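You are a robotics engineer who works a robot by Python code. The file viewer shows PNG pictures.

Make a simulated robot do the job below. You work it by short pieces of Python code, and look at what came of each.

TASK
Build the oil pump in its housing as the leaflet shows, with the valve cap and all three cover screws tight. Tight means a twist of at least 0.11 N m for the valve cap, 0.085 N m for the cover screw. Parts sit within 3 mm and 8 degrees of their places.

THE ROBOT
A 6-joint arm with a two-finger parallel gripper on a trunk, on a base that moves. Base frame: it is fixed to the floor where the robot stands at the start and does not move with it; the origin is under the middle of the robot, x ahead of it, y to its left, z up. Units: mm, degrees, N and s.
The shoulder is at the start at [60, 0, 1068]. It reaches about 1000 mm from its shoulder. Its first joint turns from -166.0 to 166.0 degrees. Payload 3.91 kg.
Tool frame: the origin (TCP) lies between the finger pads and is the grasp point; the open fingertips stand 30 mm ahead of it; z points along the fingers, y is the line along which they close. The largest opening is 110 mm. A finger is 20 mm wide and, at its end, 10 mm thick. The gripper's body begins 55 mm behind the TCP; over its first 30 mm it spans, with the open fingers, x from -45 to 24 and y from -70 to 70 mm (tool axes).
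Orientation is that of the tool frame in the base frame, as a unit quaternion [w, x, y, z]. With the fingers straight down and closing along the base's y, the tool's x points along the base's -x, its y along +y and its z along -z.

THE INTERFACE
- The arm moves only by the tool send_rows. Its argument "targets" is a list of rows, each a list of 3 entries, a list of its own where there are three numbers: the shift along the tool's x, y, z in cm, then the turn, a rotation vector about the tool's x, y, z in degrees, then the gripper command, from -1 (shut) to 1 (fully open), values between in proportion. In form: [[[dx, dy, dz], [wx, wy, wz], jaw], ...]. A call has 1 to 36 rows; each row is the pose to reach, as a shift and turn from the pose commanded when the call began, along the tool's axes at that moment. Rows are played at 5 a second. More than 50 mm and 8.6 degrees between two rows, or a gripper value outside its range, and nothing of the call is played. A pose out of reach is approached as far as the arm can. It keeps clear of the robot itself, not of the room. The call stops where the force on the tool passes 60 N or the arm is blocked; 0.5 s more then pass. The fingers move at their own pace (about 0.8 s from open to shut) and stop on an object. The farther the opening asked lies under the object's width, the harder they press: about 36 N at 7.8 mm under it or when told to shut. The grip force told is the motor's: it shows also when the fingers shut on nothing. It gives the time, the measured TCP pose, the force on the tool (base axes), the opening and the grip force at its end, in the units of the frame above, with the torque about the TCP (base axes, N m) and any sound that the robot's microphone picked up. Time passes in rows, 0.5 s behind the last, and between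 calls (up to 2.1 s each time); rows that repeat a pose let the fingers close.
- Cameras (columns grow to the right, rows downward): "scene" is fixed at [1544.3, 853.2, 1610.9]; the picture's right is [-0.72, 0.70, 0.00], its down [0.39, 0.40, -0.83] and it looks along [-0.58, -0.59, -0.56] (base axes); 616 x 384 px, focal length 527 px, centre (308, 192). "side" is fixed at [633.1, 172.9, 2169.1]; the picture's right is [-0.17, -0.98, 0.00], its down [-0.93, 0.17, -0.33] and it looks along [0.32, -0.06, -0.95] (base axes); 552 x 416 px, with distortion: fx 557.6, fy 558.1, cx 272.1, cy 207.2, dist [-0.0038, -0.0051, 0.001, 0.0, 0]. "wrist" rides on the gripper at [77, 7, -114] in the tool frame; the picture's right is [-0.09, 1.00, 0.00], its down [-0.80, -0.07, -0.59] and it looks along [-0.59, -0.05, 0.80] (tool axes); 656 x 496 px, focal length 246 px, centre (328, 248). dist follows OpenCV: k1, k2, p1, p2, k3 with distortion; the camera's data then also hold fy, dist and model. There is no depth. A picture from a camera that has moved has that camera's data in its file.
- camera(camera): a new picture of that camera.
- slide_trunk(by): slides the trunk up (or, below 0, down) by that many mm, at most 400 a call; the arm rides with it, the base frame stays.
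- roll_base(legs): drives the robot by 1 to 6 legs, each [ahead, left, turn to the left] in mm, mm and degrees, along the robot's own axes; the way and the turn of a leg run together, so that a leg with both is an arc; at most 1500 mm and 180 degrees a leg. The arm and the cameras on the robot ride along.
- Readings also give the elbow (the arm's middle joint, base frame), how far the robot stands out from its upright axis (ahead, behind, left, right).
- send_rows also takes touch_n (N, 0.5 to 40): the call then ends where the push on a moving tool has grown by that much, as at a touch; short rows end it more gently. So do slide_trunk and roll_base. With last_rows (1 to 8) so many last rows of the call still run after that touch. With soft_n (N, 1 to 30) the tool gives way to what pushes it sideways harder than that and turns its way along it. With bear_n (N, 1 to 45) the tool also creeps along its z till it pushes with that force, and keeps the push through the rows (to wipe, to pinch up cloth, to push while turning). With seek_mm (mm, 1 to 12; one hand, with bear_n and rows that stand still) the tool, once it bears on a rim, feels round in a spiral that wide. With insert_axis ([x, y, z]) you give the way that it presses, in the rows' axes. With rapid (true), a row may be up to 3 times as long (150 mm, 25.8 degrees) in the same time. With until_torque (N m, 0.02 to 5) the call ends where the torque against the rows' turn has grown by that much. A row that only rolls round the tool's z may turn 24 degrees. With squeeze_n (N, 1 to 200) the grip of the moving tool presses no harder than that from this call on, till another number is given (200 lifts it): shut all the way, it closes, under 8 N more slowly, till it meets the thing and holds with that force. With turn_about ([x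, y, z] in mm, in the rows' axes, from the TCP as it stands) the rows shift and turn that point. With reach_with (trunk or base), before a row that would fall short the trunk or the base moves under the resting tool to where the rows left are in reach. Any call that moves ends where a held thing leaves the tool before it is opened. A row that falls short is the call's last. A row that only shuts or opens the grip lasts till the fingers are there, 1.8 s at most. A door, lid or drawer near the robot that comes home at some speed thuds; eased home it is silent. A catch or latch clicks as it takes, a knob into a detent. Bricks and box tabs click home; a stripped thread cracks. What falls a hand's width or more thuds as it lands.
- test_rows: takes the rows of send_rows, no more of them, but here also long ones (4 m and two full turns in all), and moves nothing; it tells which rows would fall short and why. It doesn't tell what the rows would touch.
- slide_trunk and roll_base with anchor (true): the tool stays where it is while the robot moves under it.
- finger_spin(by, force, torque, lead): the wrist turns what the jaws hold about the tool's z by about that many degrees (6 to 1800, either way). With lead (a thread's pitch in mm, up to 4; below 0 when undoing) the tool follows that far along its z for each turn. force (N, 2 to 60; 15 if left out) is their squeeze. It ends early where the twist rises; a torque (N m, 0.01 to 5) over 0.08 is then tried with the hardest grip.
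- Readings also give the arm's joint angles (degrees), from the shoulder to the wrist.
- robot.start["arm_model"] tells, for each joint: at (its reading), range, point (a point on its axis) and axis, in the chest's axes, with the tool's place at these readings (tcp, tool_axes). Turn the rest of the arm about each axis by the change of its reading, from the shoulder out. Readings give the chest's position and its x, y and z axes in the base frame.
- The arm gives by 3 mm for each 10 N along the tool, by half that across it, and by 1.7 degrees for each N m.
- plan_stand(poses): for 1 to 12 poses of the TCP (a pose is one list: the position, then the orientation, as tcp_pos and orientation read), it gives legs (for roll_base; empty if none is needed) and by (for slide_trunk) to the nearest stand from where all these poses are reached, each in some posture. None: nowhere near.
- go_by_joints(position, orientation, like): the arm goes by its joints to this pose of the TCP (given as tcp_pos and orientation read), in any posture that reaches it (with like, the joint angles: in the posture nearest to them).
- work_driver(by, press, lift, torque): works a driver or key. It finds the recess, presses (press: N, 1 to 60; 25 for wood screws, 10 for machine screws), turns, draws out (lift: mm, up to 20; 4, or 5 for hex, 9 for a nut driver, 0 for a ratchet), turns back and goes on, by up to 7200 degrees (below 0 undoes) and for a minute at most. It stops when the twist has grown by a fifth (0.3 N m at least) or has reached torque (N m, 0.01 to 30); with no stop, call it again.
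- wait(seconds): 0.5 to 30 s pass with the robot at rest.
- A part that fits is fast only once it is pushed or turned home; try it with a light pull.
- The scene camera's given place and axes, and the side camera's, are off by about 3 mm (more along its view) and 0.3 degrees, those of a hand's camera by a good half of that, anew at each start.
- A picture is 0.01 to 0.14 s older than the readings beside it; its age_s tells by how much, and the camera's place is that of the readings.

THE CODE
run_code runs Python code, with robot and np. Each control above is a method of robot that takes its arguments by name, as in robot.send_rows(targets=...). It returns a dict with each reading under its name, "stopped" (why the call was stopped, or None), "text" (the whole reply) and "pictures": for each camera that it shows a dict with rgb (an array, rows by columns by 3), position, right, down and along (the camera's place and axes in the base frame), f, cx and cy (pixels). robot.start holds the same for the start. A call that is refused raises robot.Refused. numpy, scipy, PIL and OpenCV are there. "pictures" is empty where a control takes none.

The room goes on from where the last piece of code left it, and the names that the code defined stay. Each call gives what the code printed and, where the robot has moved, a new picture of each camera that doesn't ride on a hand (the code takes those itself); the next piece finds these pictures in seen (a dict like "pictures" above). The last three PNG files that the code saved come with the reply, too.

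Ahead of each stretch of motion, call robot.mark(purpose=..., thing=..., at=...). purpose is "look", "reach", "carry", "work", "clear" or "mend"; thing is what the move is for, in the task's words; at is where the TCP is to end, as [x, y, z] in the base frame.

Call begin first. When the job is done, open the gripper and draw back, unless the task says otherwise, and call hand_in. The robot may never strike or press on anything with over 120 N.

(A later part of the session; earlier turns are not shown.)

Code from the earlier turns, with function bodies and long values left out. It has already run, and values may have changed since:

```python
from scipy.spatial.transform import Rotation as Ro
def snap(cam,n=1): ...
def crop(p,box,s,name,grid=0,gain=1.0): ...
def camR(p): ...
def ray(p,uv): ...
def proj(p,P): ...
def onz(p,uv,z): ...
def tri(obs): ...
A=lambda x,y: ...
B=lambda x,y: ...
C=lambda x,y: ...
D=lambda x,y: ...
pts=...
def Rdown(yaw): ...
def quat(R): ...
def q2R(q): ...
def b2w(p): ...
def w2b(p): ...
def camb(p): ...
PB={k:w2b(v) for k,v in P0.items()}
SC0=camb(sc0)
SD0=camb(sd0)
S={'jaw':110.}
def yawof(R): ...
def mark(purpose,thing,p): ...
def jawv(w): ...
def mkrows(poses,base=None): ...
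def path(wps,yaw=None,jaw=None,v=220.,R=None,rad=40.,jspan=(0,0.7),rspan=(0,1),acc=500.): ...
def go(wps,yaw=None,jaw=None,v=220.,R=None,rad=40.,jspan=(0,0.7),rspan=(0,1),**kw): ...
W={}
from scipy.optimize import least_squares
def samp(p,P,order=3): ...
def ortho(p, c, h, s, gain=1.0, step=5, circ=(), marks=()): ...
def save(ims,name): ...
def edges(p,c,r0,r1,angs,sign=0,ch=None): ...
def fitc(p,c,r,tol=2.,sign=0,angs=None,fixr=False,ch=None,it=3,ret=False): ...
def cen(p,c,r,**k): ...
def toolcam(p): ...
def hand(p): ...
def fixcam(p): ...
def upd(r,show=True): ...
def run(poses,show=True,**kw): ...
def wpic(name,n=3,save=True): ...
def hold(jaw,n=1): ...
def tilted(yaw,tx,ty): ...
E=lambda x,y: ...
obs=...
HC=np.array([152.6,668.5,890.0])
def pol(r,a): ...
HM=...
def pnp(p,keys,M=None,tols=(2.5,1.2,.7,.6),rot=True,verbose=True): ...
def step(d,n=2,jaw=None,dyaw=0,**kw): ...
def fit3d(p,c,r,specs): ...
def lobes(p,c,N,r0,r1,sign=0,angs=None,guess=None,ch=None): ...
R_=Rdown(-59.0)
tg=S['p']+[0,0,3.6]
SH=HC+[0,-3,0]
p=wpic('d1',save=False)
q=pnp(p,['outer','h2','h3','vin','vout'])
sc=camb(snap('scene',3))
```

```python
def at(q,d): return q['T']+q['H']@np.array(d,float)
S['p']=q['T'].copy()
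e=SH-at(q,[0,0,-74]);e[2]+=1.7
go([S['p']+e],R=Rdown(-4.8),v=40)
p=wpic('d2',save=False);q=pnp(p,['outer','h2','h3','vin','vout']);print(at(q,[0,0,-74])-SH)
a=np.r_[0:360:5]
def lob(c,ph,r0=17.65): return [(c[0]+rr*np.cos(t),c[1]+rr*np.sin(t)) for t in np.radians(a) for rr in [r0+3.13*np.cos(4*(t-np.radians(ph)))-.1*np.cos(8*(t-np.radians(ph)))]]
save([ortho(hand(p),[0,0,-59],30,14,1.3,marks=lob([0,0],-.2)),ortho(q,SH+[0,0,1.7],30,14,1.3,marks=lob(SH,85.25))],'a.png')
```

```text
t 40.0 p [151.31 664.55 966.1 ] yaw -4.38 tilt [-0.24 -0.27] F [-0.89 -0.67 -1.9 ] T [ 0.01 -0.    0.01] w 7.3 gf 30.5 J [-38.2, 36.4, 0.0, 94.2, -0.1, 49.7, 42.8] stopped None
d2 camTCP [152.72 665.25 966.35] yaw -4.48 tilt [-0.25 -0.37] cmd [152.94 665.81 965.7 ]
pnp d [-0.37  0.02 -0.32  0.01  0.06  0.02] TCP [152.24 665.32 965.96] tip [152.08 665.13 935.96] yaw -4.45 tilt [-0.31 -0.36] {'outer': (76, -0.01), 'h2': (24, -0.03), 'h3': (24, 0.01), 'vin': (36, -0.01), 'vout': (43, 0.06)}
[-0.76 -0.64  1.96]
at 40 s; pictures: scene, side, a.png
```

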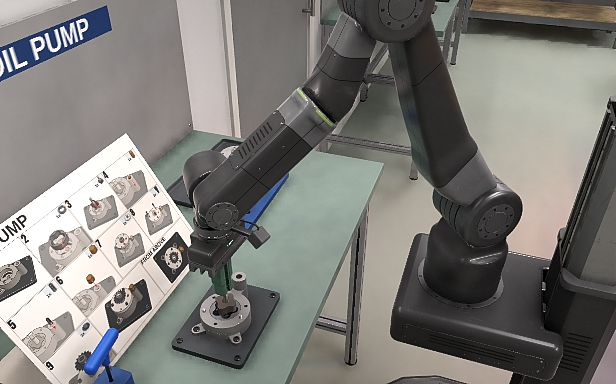

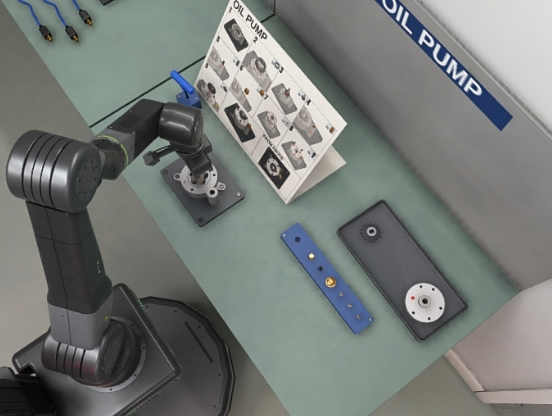

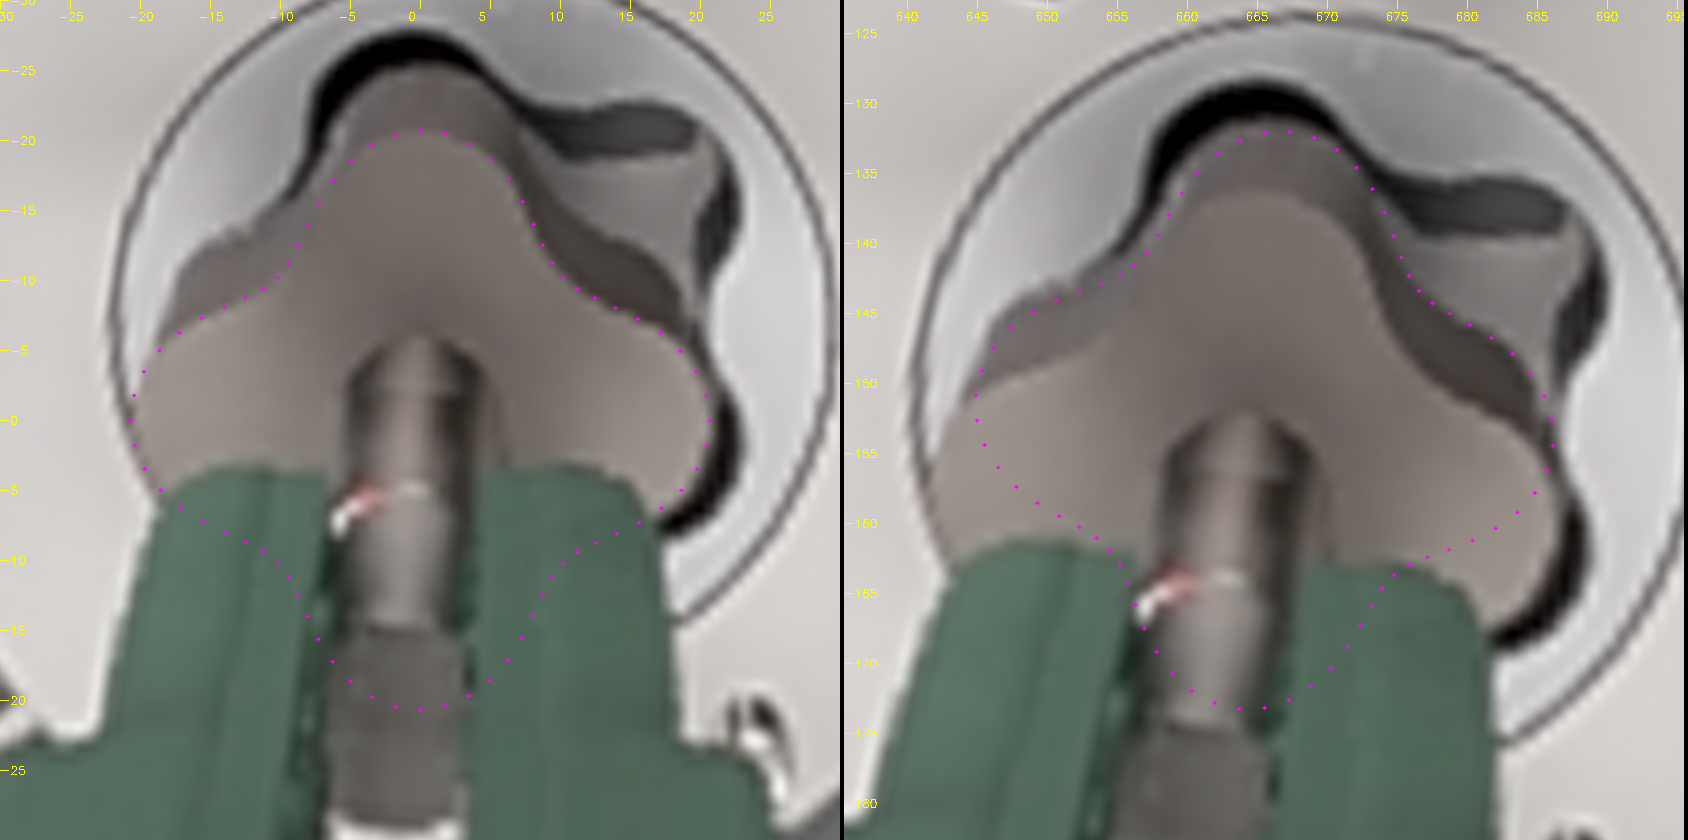

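```python
KH=['outer','h2','h3','vin','vout']
step([.7,.65,-.6],n=1)
p=wpic('d3',save=False);q=pnp(p,KH);e=at(q,[0,0,-74])-SH;print(e)
if np.hypot(*e[:2])<.45:
    S['p']=q['T'].copy();b=S['p']-[e[0]*.7,e[1]*.7,0]
    run([(b+[0,0,-d],S['R'],0) for d in(1,2.5,4.5,6.5,8.5,11,14,16,18,19.5)],touch_n=7)
    p=wpic('d4',save=False);q=pnp(p,KH);e=at(q,[0,0,-74])-SH;print(e)
save([ortho(hand(p),[0,0,-59],30,14,1.3,marks=lob([0,0],-.2)),ortho(q,SH,30,14,1.3,marks=lob(SH,85.25))],'a.png')
```

```text
t 40.7 p [152.77 666.84 964.9 ] yaw -4.38 tilt [-0.2  -0.11] F [-0.32  0.49 -1.3 ] T [-0.01  0.02  0.  ] w 7.3 gf 30.1 J [-38.3, 36.6, 0.0, 93.9, -0.1, 49.7, 42.8] stopped None
d3 camTCP [152.81 667.02 965.18] yaw -4.48 tilt [-0.22 -0.3 ] cmd [153.64 666.46 965.1 ]
pnp d [ 0.53 -0.32  0.43 -0.03  0.03  0.  ] TCP [153.27 666.66 965.56] tip [153.14 666.48 935.56] yaw -4.47 tilt [-0.26 -0.33] {'outer': (81, -0.02), 'h2': (24, -0.02), 'h3': (24, 0.01), 'vin': (35, -0.04), 'vout': (41, 0.05)}
[0.34 0.73 1.56]
at 41 s; pictures: scene, side, a.png
```

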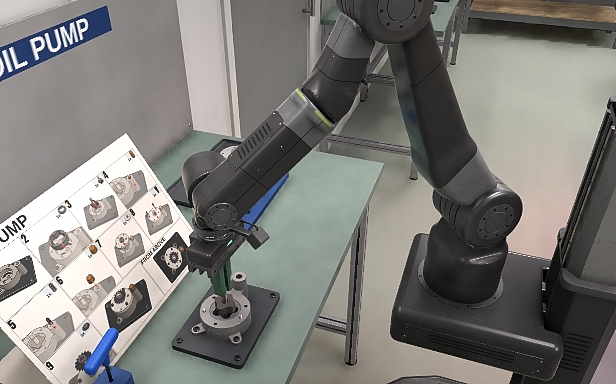

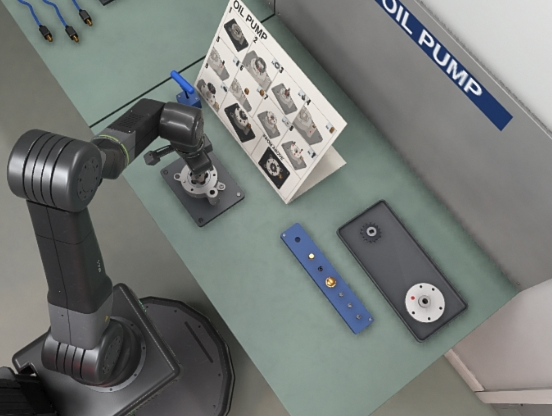

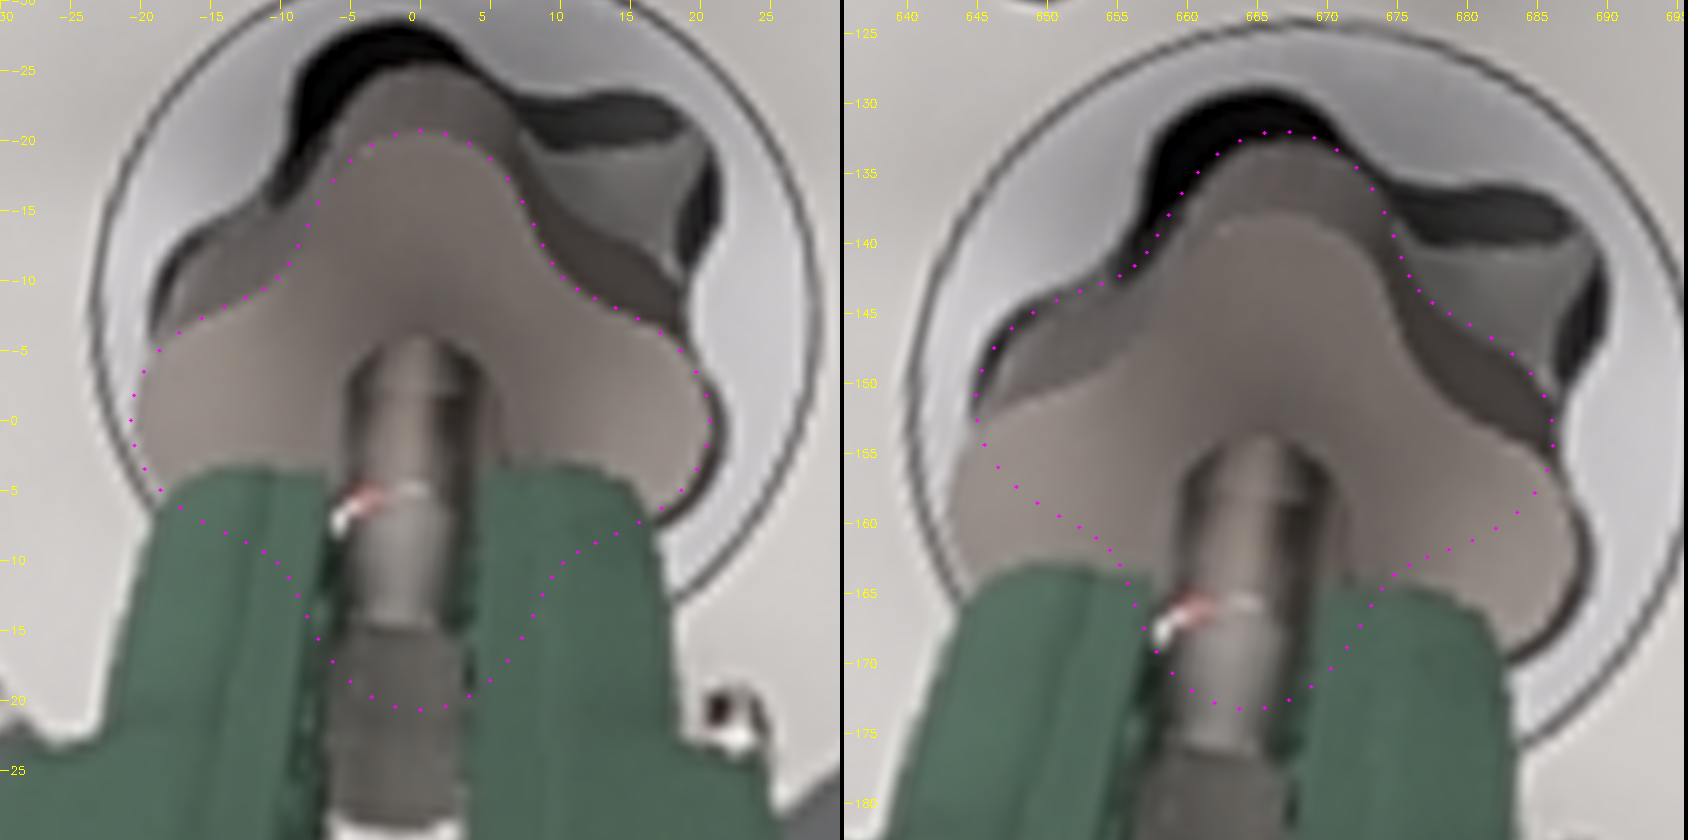

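```python
S['p']=q['T'].copy();b=S['p']-[.35,.65,0]
run([(b+[0,0,-d],S['R'],0) for d in(.3,1,2.2,4,6,8,11,14,16,18,19.5)],touch_n=7)
p=wpic('d4',save=False);q=pnp(p,KH);e=at(q,[0,0,-74])-SH;print(e)
save([ortho(hand(p),[0,0,-59],30,14,1.3,marks=lob([0,0],-.2)),ortho(q,SH,30,14,1.3,marks=lob(SH,85.25))],'a.png')
```

```text
t 43.6 p [152.51 665.63 949.3 ] yaw -4.38 tilt [-0.24 -0.27] F [-0.09 -0.85 -0.9 ] T [-0.04 -0.04 -0.01] w 7.3 gf 30.3 J [-38.4, 38.4, 0.0, 94.6, -0.1, 47.2, 42.9] stopped stopped in row 11: the force on the tool changed by as much as was asked; the commanded pose now lies on the row's line, as far along as the tool got
   > stopped in row 11: the force on the tool changed by as much as was asked; the commanded pose now lies on the row's line, as far along as the tool got
   (resynced)
d4 camTCP [152.71 666.83 947.67] yaw -4.48 tilt [-0.23 -0.31] cmd [152.51 665.63 949.3 ]
pnp d [-0.07 -0.33  0.96 -0.08  0.01  0.01] TCP [152.63 666.35 948.64] tip [152.51 666.14 918.64] yaw -4.47 tilt [-0.23 -0.39] {'outer': (77, -0.01), 'h2': (24, 0.0), 'h3': (24, 0.0), 'vin': (35, -0.03), 'vout': (44, 0.04)}
[ -0.27   0.34 -15.36]
at 44 s; pictures: scene, side, a.png
```

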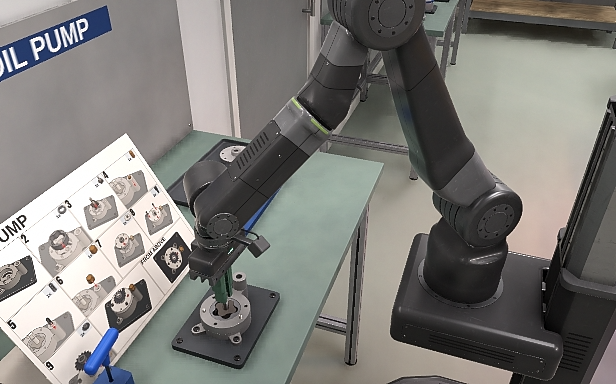

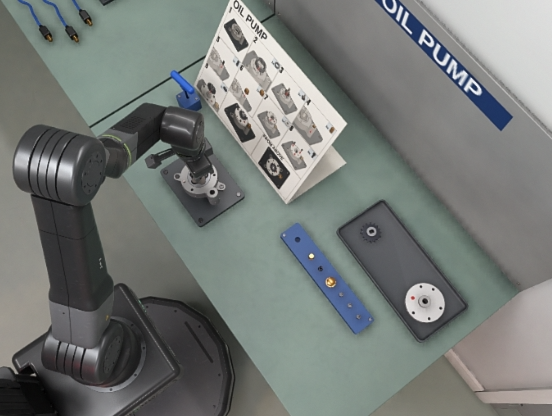

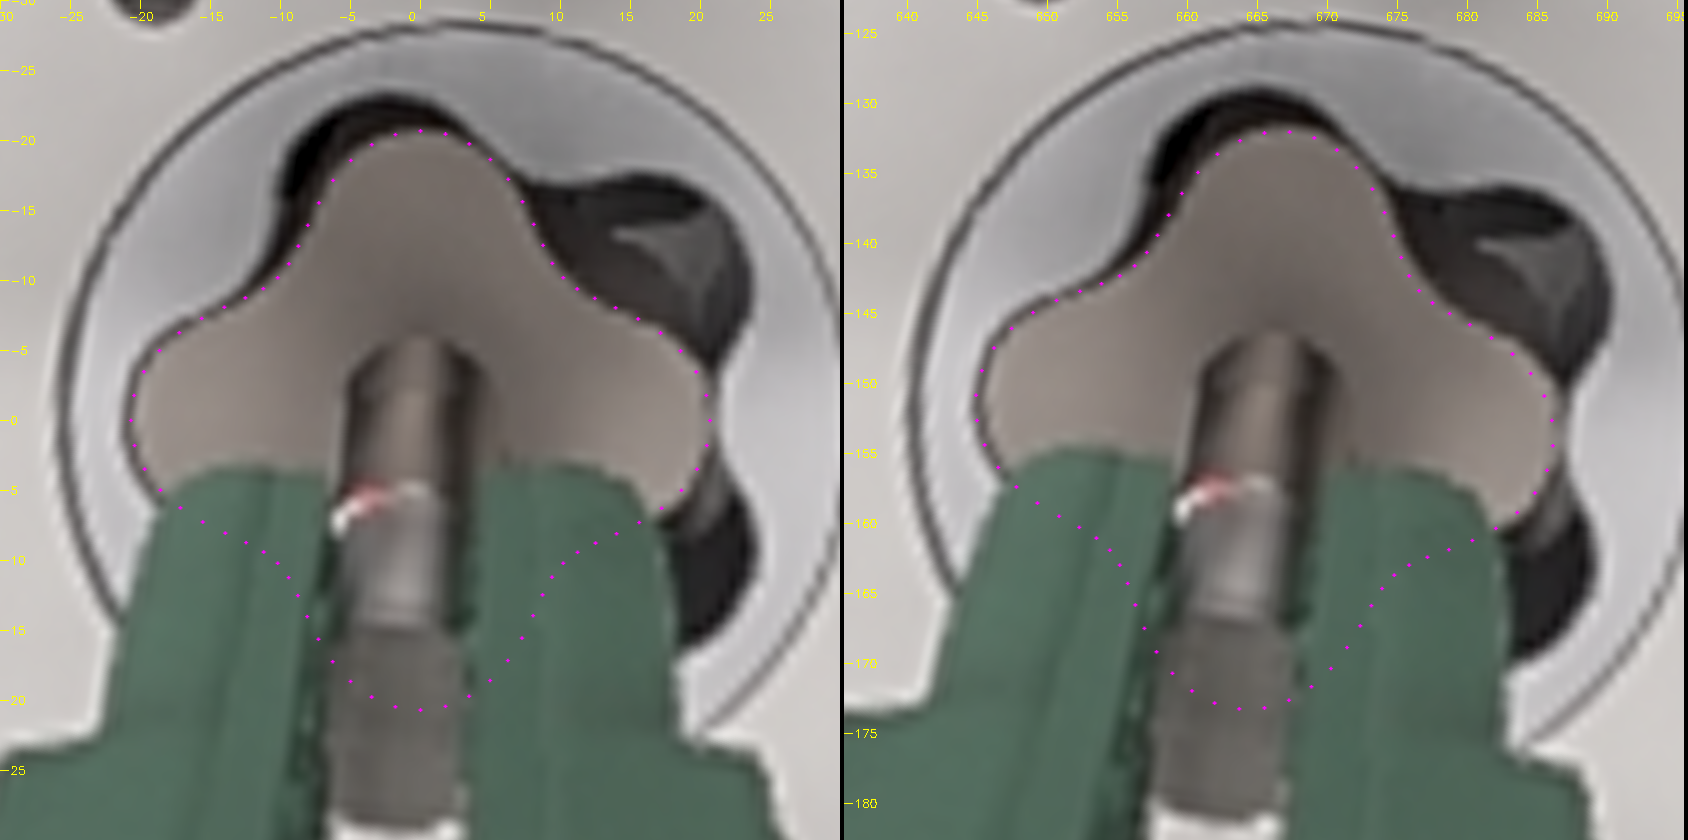

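```python
S['p']=q['T'].copy()
mark('clear','inner rotor with shaft',S['p']+[0,0,28])
ps=hold(24,1)+path([S['p']+[0,0,28]],jaw=24,v=100)
run(ps)
p=wpic('d5',save=False);q=pnp(p,KH);S['p']=q['T'].copy()
a_=ortho(q,SH,45,8,1.2)
mark('reach','valve piston',[256.6,345.5,894.5])
go([[200,540,978],[256.6,352,945],[256.6,345.5,912]],yaw=0,rad=50)
p=wpic('e1')
for z in(868,870,872):print(z,fitc(p,[256.6,345.5,z],6,2.5,-1,ch=[1,0,-1]))
save([a_,ortho(p,[256.6,345.5,870],18,20)],'a.png')
```

```text
t 45.2 p [152.64 665.45 976.4 ] yaw -4.38 tilt [-0.24 -0.27] F [0.04 0.54 0.2 ] T [ 0.02 -0.01  0.02] w 24.3 gf 0.1 J [-38.2, 35.5, 0.0, 93.4, -0.2, 51.4, 42.8] stopped None
d5 camTCP [154.69 666.05 976.43] yaw -4.52 tilt [-0.2  -0.37] cmd [152.63 666.35 976.64]
pnp d [-0.72  0.    0.81 -0.03  0.06  0.05] TCP [153.86 666.06 977.16] tip [153.73 665.85 947.16] yaw -4.47 tilt [-0.26 -0.4 ] {'outer': (83, 0.0), 'h2': (23, -0.05), 'h3': (24, 0.05), 'vin': (36, -0.05), 'vout': (44, 0.05)}
t 48.6 p [255.19 347.06 910.8 ] yaw 0.36 tilt [-0.1  -0.06] F [ 0.18 -0.31  0.2 ] T [-0.01 -0.03  0.  ] w 24.3 gf 0.1 J [2.4, 46.5, 0.0, 86.8, -0.3, 46.7, -2.6] stopped None
e1 camTCP [256.04 345.83 910.17] yaw 0.40 tilt [-0.12 -0.2 ] cmd [256.6 345.5 912. ]
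868 [259.07 345.94   6.2    0.13]
870 [258.05 346.03   6.12   0.11]
872 [257.02 346.08   6.04   0.11]
at 49 s; pictures: scene, side, w.png, a.png
```

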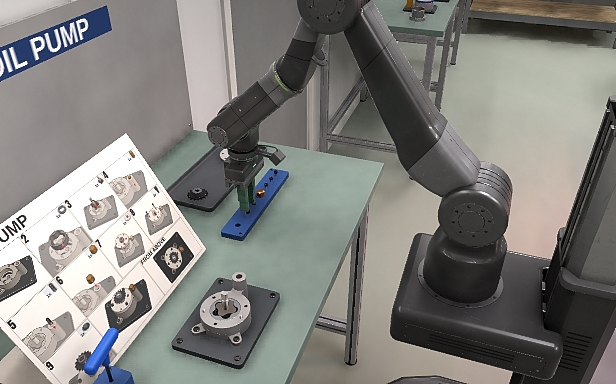

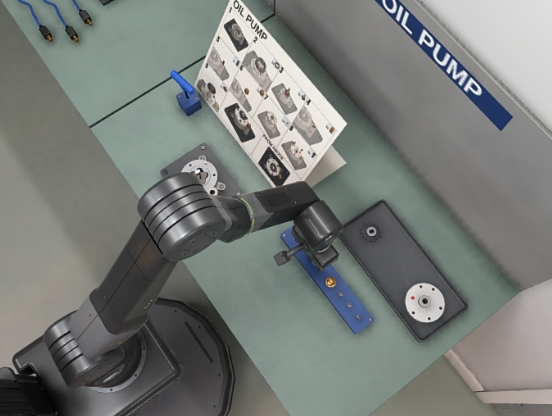

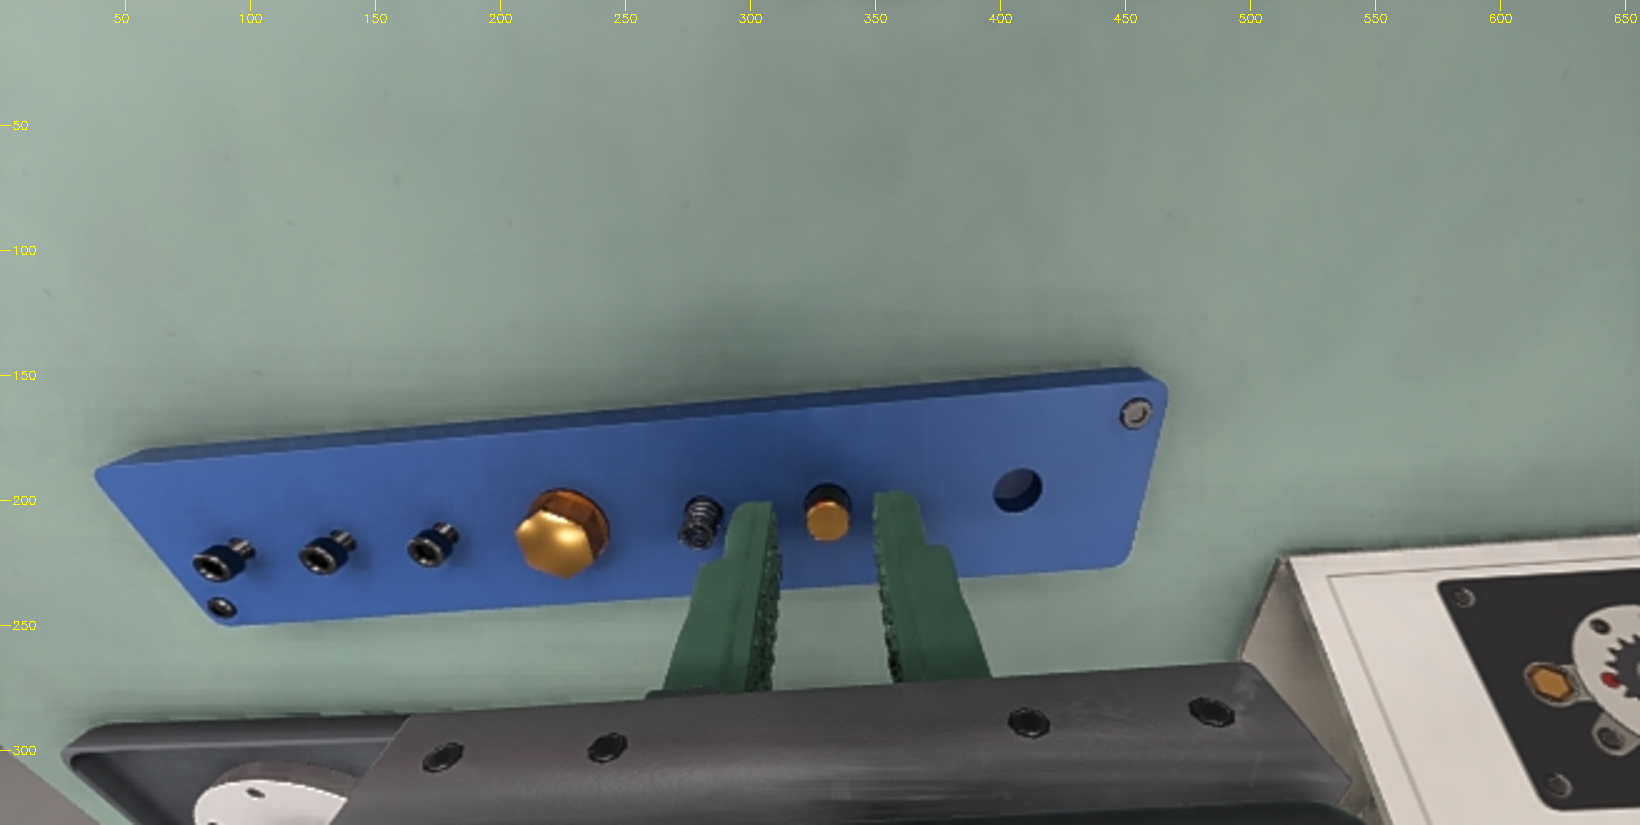

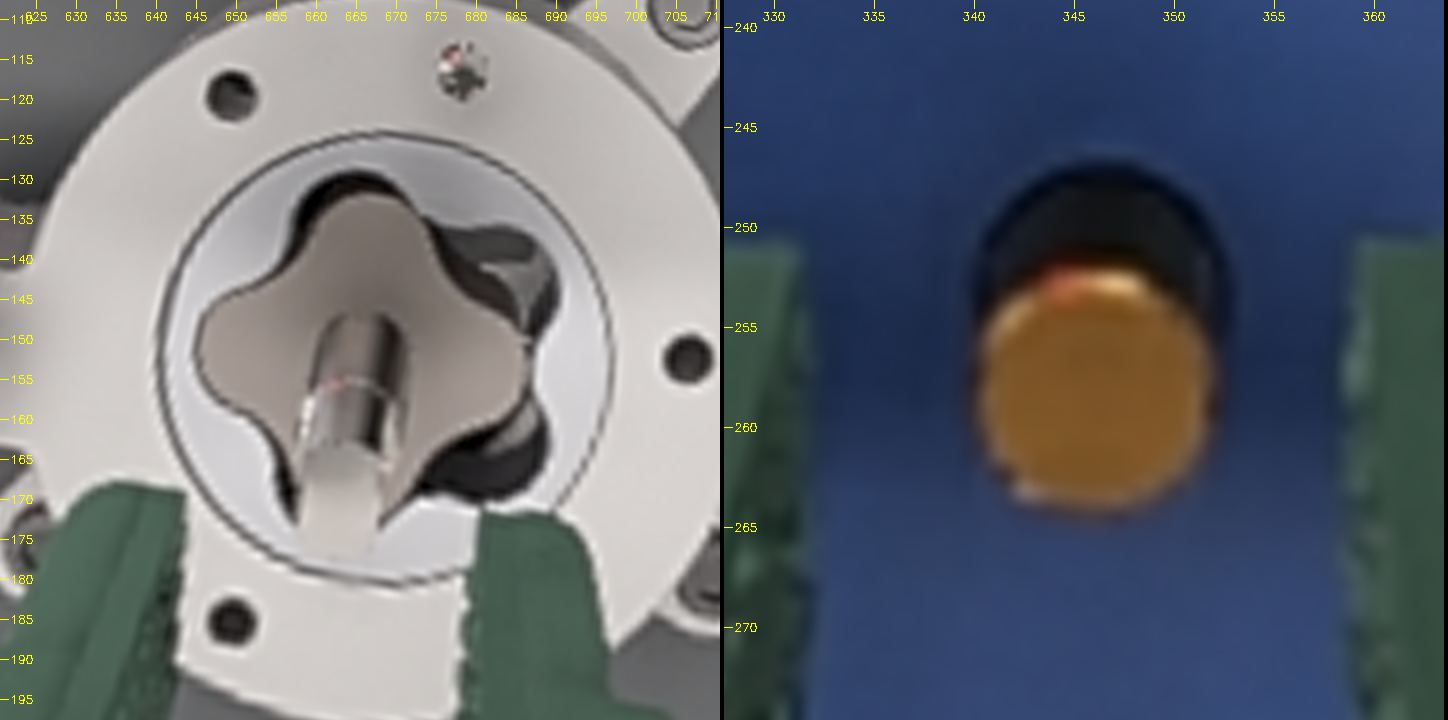

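```python
CAM={'sd':SD0,'sc':SC0,**{k:W[k] for k in('a1','a2','a3','b1','c1','e1')}}
OB=[]
for k,(a_,b_) in pts.items():
    if k in('keyA','keyB','leaftop','spring','cap','pin1','pin2','outer'):continue
    OB+=[(k,'sd',a_),(k,'sc',b_)]
for k,v in obs.items():
    for n,uv in zip(('a1','a2','a3'),v):OB.append((k,n,uv))
OB+=[('c2','a3',E(522,691)),('c1','a3',E(569,641)),('b2','a1',E(375,443)),('b2','a2',E(439,6)),('b2','e1',E(221,607)),
('b1','a1',E(1072,268)),('b1','b1',E(342,581)),('b1','c1',E(802,341)),('b1','e1',E(1135,413)),
('piston','a1',E(845,354)),('piston','b1',E(181,642)),('piston','e1',proj(W['e1'],[258.05,346.03,870])),
('shaft','a1',E(1025,374)),('shaft','b1',E(217,702)),('shaft','c1',proj(W['c1'],[256.7,398.9,915.6])),
('s1','a1',(130+443/5,90+317/5)),('s2','a1',(130+279/5,90+331/5)),('s3','a1',(130+117/5,90+346/5)),
('s1','e1',E(427,551)),('s2','e1',E(319,558)),('s3','e1',E(214,566)),
('pl3','b1',E(574,142)),('pl2','b1',E(1122,79)),('pl4','b1',E(664,496)),('pl1','b1',E(1063,464)),('keyhole','b1',E(1412,574)),
('h2','b1',proj(W['b1'],[152.84,706.79,889.5])),('h3','b1',proj(W['b1'],[119.76,649.54,889.5])),('valve','b1',proj(W['b1'],[152.72,605.31,914.5]))]
def ba():
    ck=list(CAM);pk=sorted({o[0] for o in OB})
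    def cams(x):
        o={}
        for i,k in enumerate(ck):
            q=dict(CAM[k]);q['position']=q['position']+x[6*i:6*i+3];q['right'],q['down'],q['along']=(Ro.from_rotvec(x[6*i+3:6*i+6],degrees=True).as_matrix()@camR(CAM[k])).T;o[k]=q
        return o
    def res(x):
        c=cams(x);X=dict(zip(pk,x[6*len(ck):].reshape(-1,3)));r=[(proj(c[n],X[k])-uv)/.35 for k,n,uv in OB]
        for i,k in enumerate(ck):
            if k in('sd','sc'): r+=[x[6*i:6*i+3]/5,x[6*i+3:6*i+6]/.3]
            else: r+=[(x[6*i:6*i+3]-(W[k]['tcp']-W[k]['T'])/2)/.55,x[6*i+3:6*i+6]/.08]
        r.append((X['h2']-HM['h2'][0])/.3)
        return np.concatenate(r)
    s=least_squares(res,np.r_[np.zeros(6*len(ck)),np.concatenate([PB[k] for k in pk])],loss='soft_l1',f_scale=2)
    for i,k in enumerate(ck):print(k,s.x[6*i:6*i+6])
    print(np.std(s.fun));return cams(s.x),dict(zip(pk,s.x[6*len(ck):].reshape(-1,3)))
CB,X=ba()
for k in X:print(k,X[k])
q=CB['e1']
for z in(860,861,862):print(z,fitc(q,[257,400,z],6.5,2,1))
save([np.vstack([np.hstack([ortho(q,[257,y,861.5],30,6,1.4) for y in(170,230,290,350,410)]),np.hstack([ortho(CB['a1'],[257,y,861.5],30,6,1.4) for y in(170,230,290,350,410)])])],'a.png')
```

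```text
sd [ 0.26 -3.14  0.32  0.03 -0.11 -0.04]
sc [ 3.36  1.05  0.32  0.19  0.05 -0.14]
a1 [ 0.16 -0.02  0.39  0.01  0.02 -0.01]
a2 [-0.36  0.27 -0.24 -0.01 -0.    0.04]
a3 [ 0.12  0.68  0.11  0.03  0.01 -0.03]
b1 [-0.21 -0.15 -0.53 -0.03 -0.03  0.05]
c1 [ 0.6   0.71 -0.32  0.02 -0.02  0.  ]
e1 [-0.26  0.12  0.29 -0.03 -0.01 -0.04]
0.3572564394584615
b1 [237.21 428.06 862.06]
b2 [277.44 146.98 860.96]
bore [152.73 665.37 874.48]
c1 [422.68 135.08 861.77]
c2 [441.66 112.91 861.88]
c3 [426.35  69.3  861.64]
c4 [388.26  67.33 861.65]
c5 [367.43  99.18 861.95]
cover [403.41 104.1  873.84]
h1 [185.49 649.32 890.19]
h2 [152.51 706.39 889.95]
h3 [119.59 649.28 890.12]
keyhole [252.41 868.26 892.22]
leafcorner [292.01 491.45 853.89]
piston [256.93 345.96 871.82]
pl1 [209.66 740.43 861.41]
pl2 [ 95.12 740.59 860.87]
pl3 [ 95.29 581.15 861.16]
pl4 [209.4  580.9  861.41]
red [389.2  126.4  862.17]
s1 [257.1  232.2  872.02]
s2 [256.93 200.13 871.88]
s3 [257.17 167.63 871.36]
shaft [257.28 399.78 915.51]
sprk [413.86 308.9  865.92]
valve [152.45 605.3  914.88]
860 [257.86 400.58   6.83   0.05]
861 [257.37 400.27   6.79   0.05]
862 [256.89 399.96   6.75   0.05]
at 49 s; pictures: a.png
```

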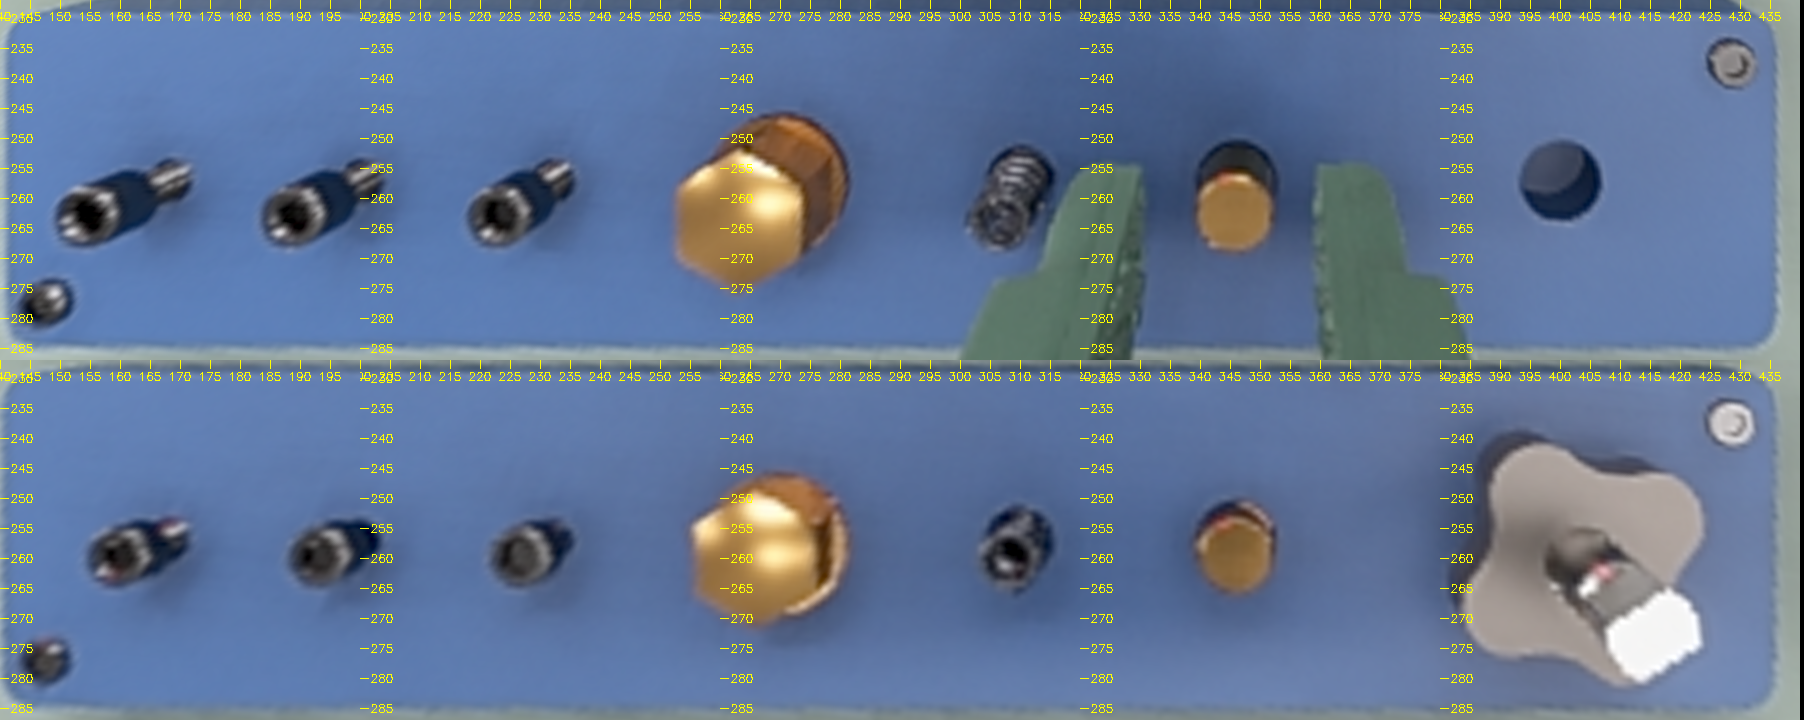

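```python
S['p']=W['e1']['T']+[-.26,.12,.29]
tg=np.array([256.9,346.0,896.0])
mark('reach','valve piston',tg)
run(path([tg],yaw=0,jaw=20,v=60)+[(tg,Rdown(0),0)],squeeze_n=20)
p=wpic('e2',save=False)
for z in(-23,-24,-25):print(z,fitc(hand(p),[0,0,z],6,2.,-1,ch=[1,0,-1]))
crop(p,(280,160,380,260),8,'a.png',10,gain=1.3)
```

```text
t 50.1 p [256.09 344.83 896.8 ] yaw 0.26 tilt [0. 0.] F [0.27 0.54 1.6 ] T [ 0.04 -0.02 -0.01] w 11.0 gf 17.4 J [2.6, 48.0, 0.0, 86.9, 0.0, 44.9, -2.9] stopped None
e2 camTCP [256.58 345.41 896.25] yaw 0.32 tilt [ 0.11 -0.01] cmd [256.9 346.  896. ]
-23 [-0.44 -0.09  5.82  0.16]
-24 [ 0.15 -0.14  5.84  0.19]
-25 [ 0.69 -0.13  5.91  0.16]
at 50 s; pictures: scene, side, a.png
```

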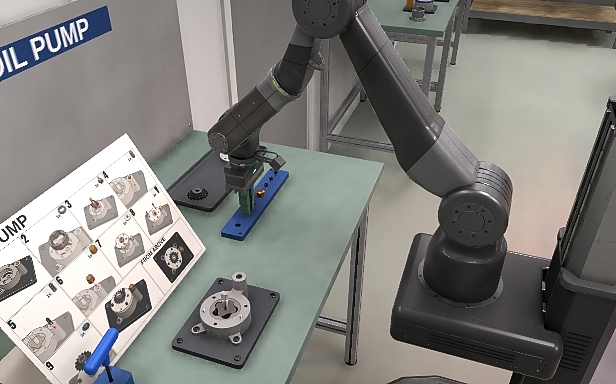

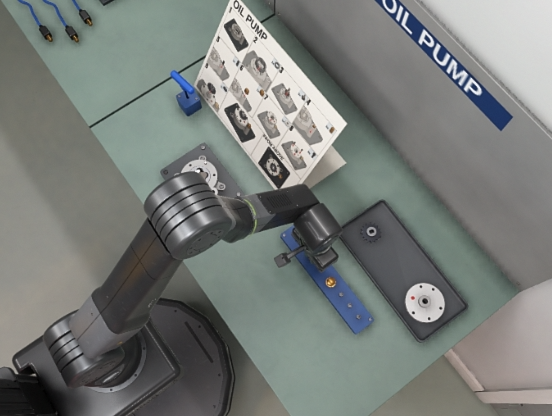

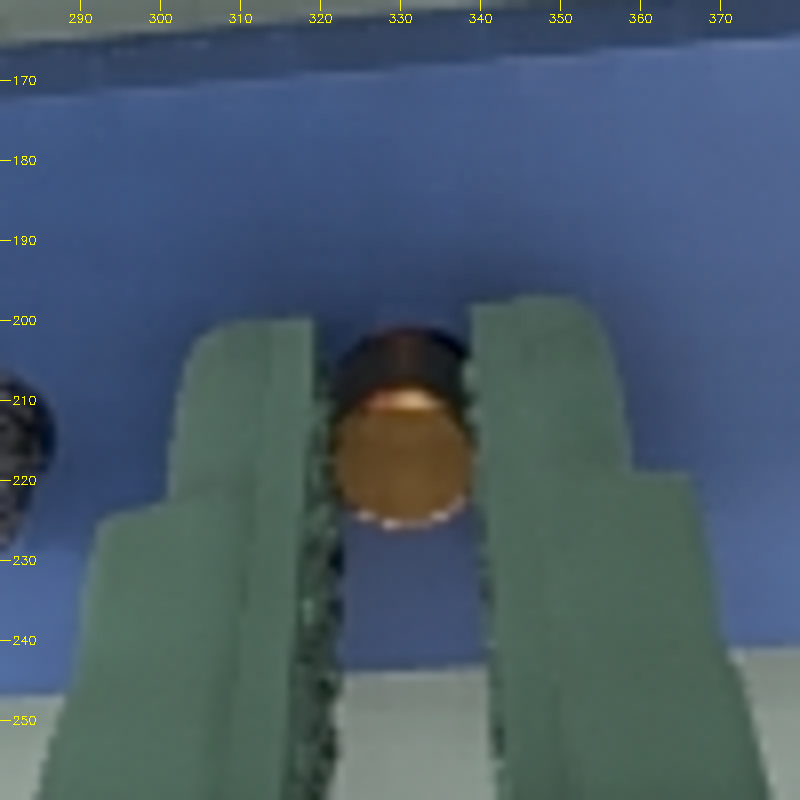

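```python
VC=HC+[0,-63.05,25]
mark('carry','valve piston',VC+[0,0,33])
go([S['p']+[0,0,62],VC+[8,-20,78],VC+[0,0,68],VC+[0,0,51]],yaw=0,rad=30)
p=wpic('f1',save=False);q=pnp(p,['outer','h1','h2','h3','vout'])
for z in(-24,):print(z,fitc(hand(p),[0,0,z],6,2.,-1,ch=[1,0,-1]))
crop(p,(280,150,380,250),8,'a.png',10,gain=1.3)
def scene(n=3):
    s=dict(CB['sc']);s['rgb']=snap('scene',n)['rgb'];return s
def side(n=3):
    s=dict(CB['sd']);s['rgb']=snap('side',n)['rgb'];return s
sc=scene();crop(sc,(215,245,265,295),16,'b.png',5,gain=1.2);print(proj(sc,[at(q,[0,0,z]) for z in(-30,-40,-45)]))
```

```text
t 53.4 p [152.26 603.73 966.4 ] yaw 0.26 tilt [-0.04 -0.16] F [-0.36 -0.27  0.6 ] T [ 0.   -0.01  0.  ] w 11.0 gf 17.8 J [-31.7, 33.8, 0.0, 98.8, -0.1, 47.4, 31.4] stopped None
f1 camTCP [151.93 603.08 965.51] yaw 0.36 tilt [-0.01 -0.17] cmd [152.6  605.45 966.  ]
pnp d [ 1.34  1.4   1.68 -0.09  0.08  0.04] TCP [153.12 604.37 967.09] tip [153.08 604.23 937.09] yaw 0.40 tilt [-0.09 -0.26] {'outer': (91, -0.01), 'h1': (24, -0.09), 'h2': (24, -0.04), 'h3': (24, 0.02), 'vout': (15, 0.02)}
-24 [ 0.13 -0.02  5.81  0.14]
[[237.99 267.24]
 [238.41 271.17]
 [238.61 273.12]]
at 53 s; pictures: scene, side, a.png, b.png
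```

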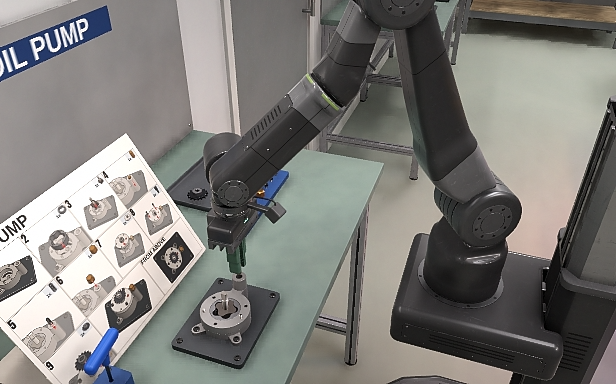

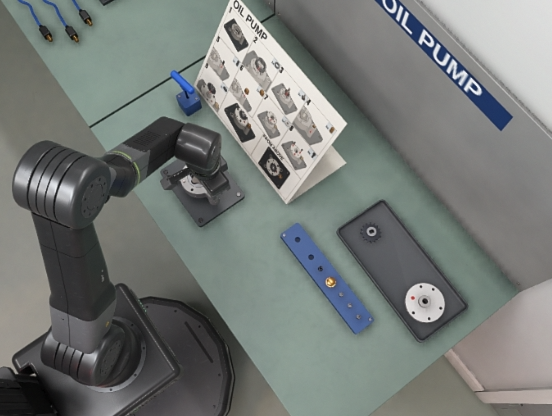

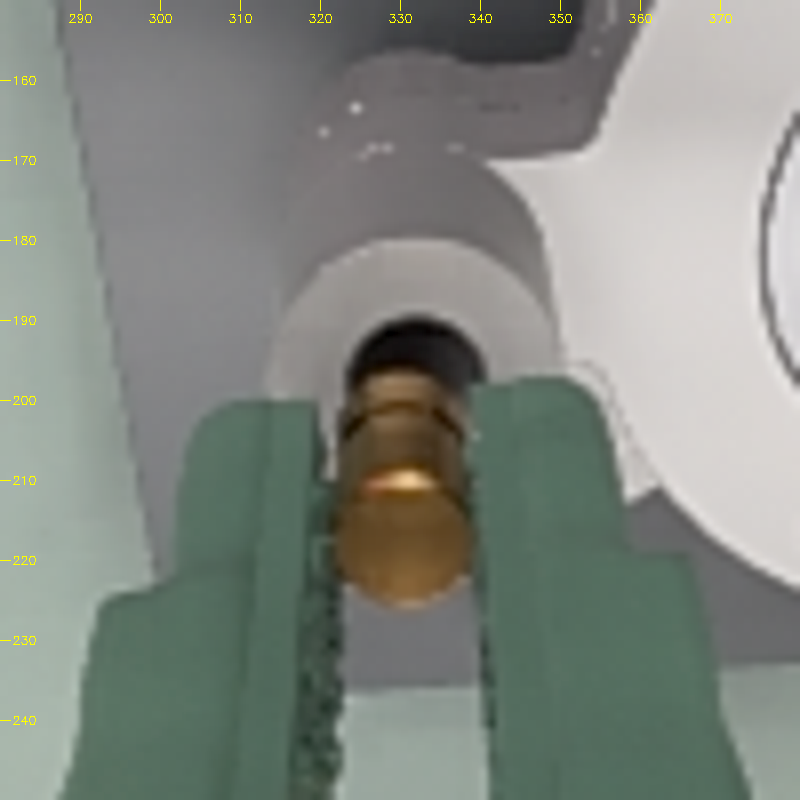

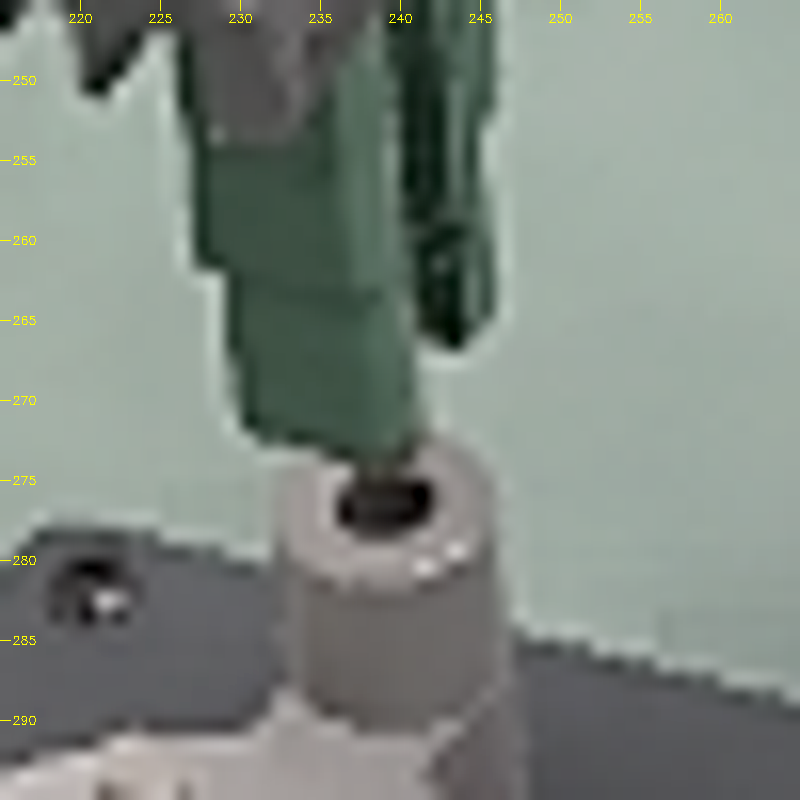

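```python
HM['vinN']=(VC,6.37,1,np.r_[120:241:6]);HM['voutN']=(VC,13.33,-1,np.r_[130:255:4])
KV=['outer','h1','h2','h3','voutN','vinN']
q=pnp(W['f1'],KV);S['p']=q['T'].copy()
FT=[0.2,0,-44.3]
e=VC+[0,0,1.5]-at(q,FT);print(e)
b=S['p']+e
run([(b+[0,0,d],S['R'],0) for d in(4,1.5,0)])
p=wpic('f2',save=False);q=pnp(p,KV);print(at(q,FT)-VC)
crop(p,(280,150,380,250),8,'a.png',10,gain=1.3)
```

```text
pnp d [ 1.27  1.33  1.63 -0.06  0.06  0.03] TCP [153.08 604.32 967.06] tip [153.04 604.2  937.06] yaw 0.38 tilt [-0.07 -0.23] {'outer': (92, -0.01), 'h1': (24, -0.07), 'h2': (24, -0.05), 'h3': (24, 0.01), 'voutN': (22, 0.07), 'vinN': (21, -0.03)}
[-0.62  1.31 -6.26]
t 54.5 p [152.07 606.51 959.2 ] yaw 0.26 tilt [-0.04 -0.16] F [ 0.45 -0.89  0.3 ] T [0.   0.01 0.02] w 11.0 gf 17.5 J [-32.0, 34.6, 0.0, 99.0, -0.1, 46.4, 31.6] stopped None
f2 camTCP [153.14 605.82 959.2 ] yaw 0.36 tilt [-0.09 -0.2 ] cmd [152.46 605.63 960.8 ]
pnp d [-0.15  0.35  1.45 -0.07  0.05  0.04] TCP [152.9  606.08 960.59] tip [152.83 605.94 930.59] yaw 0.40 tilt [-0.14 -0.27] {'outer': (91, -0.02), 'h1': (24, -0.04), 'h2': (24, -0.05), 'h3': (24, 0.04), 'voutN': (22, 0.14), 'vinN': (21, -0.11)}
[0.39 0.43 1.29]
at 54 s; pictures: scene, side, a.png
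```

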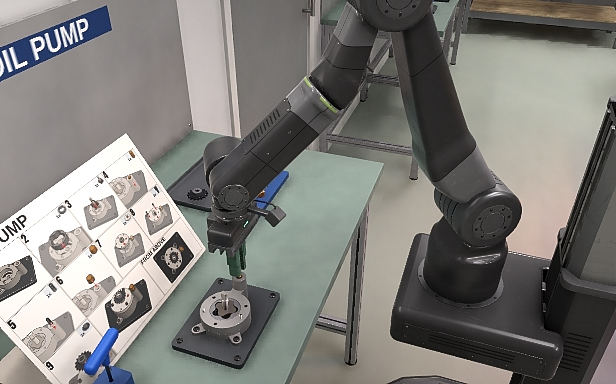

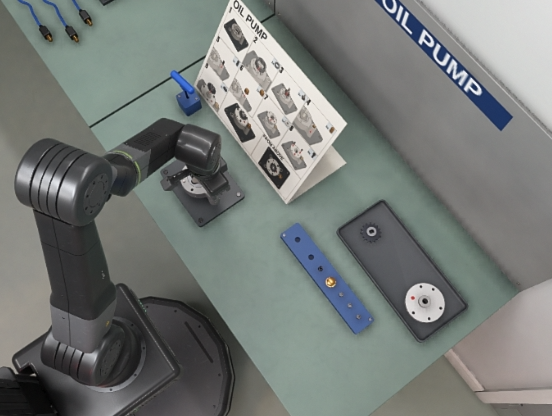

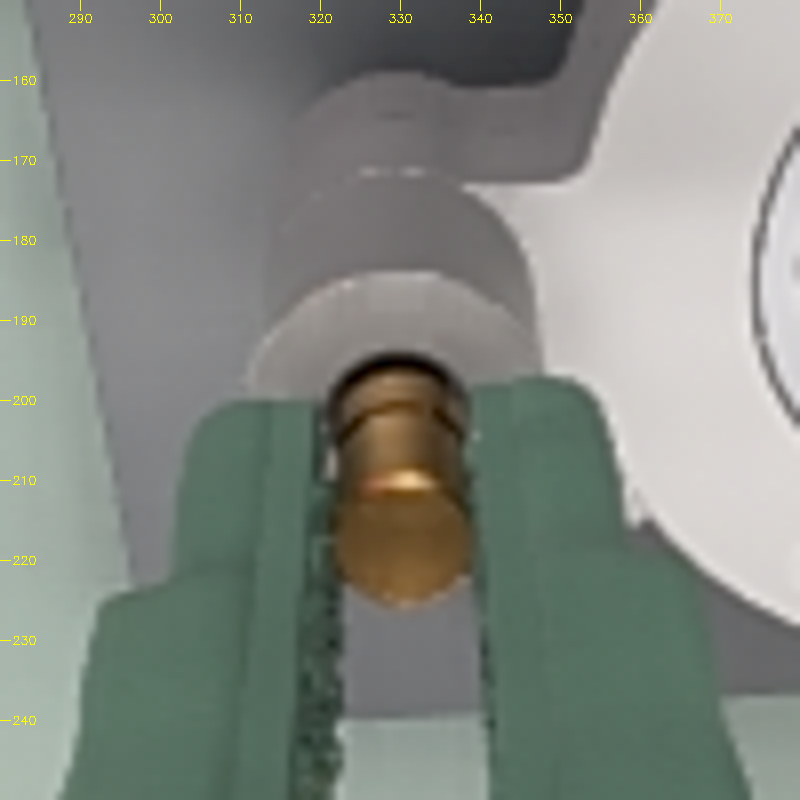

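```python
S['p']=q['T'].copy();b=S['p']-[.3,.35,0]
r=run([(b+[0,0,-d],S['R'],0) for d in(.5,1.5,3,6,9.5,12,13)],touch_n=5)
p=wpic('f3',save=False);q=pnp(p,KV);print(at(q,FT)-VC)
crop(p,(280,150,380,250),8,'a.png',10,gain=1.3)
```

```text
t 56.1 p [151.04 605.56 947.2 ] yaw 0.36 tilt [-0.1  -0.06] F [ 0.41 -0.98 -0.4 ] T [-0.04  0.01  0.  ] w 11.0 gf 17.8 J [-32.0, 36.0, 0.0, 99.6, -0.1, 44.5, 31.7] stopped None
f3 camTCP [151.11 605.3  947.23] yaw 0.36 tilt [-0.08 -0.3 ] cmd [152.6  605.73 947.59]
pnp d [ 1.36  0.93  1.35 -0.09  0.11  0.07] TCP [152.27 606.15 948.45] tip [152.17 605.95 918.45] yaw 0.43 tilt [-0.18 -0.38] {'outer': (90, -0.01), 'h1': (24, -0.09), 'h2': (23, -0.08), 'h3': (24, 0.03), 'voutN': (10, 0.09), 'vinN': (15, -0.01)}
[ -0.27   0.41 -10.85]
at 56 s; pictures: scene, side, a.png
```

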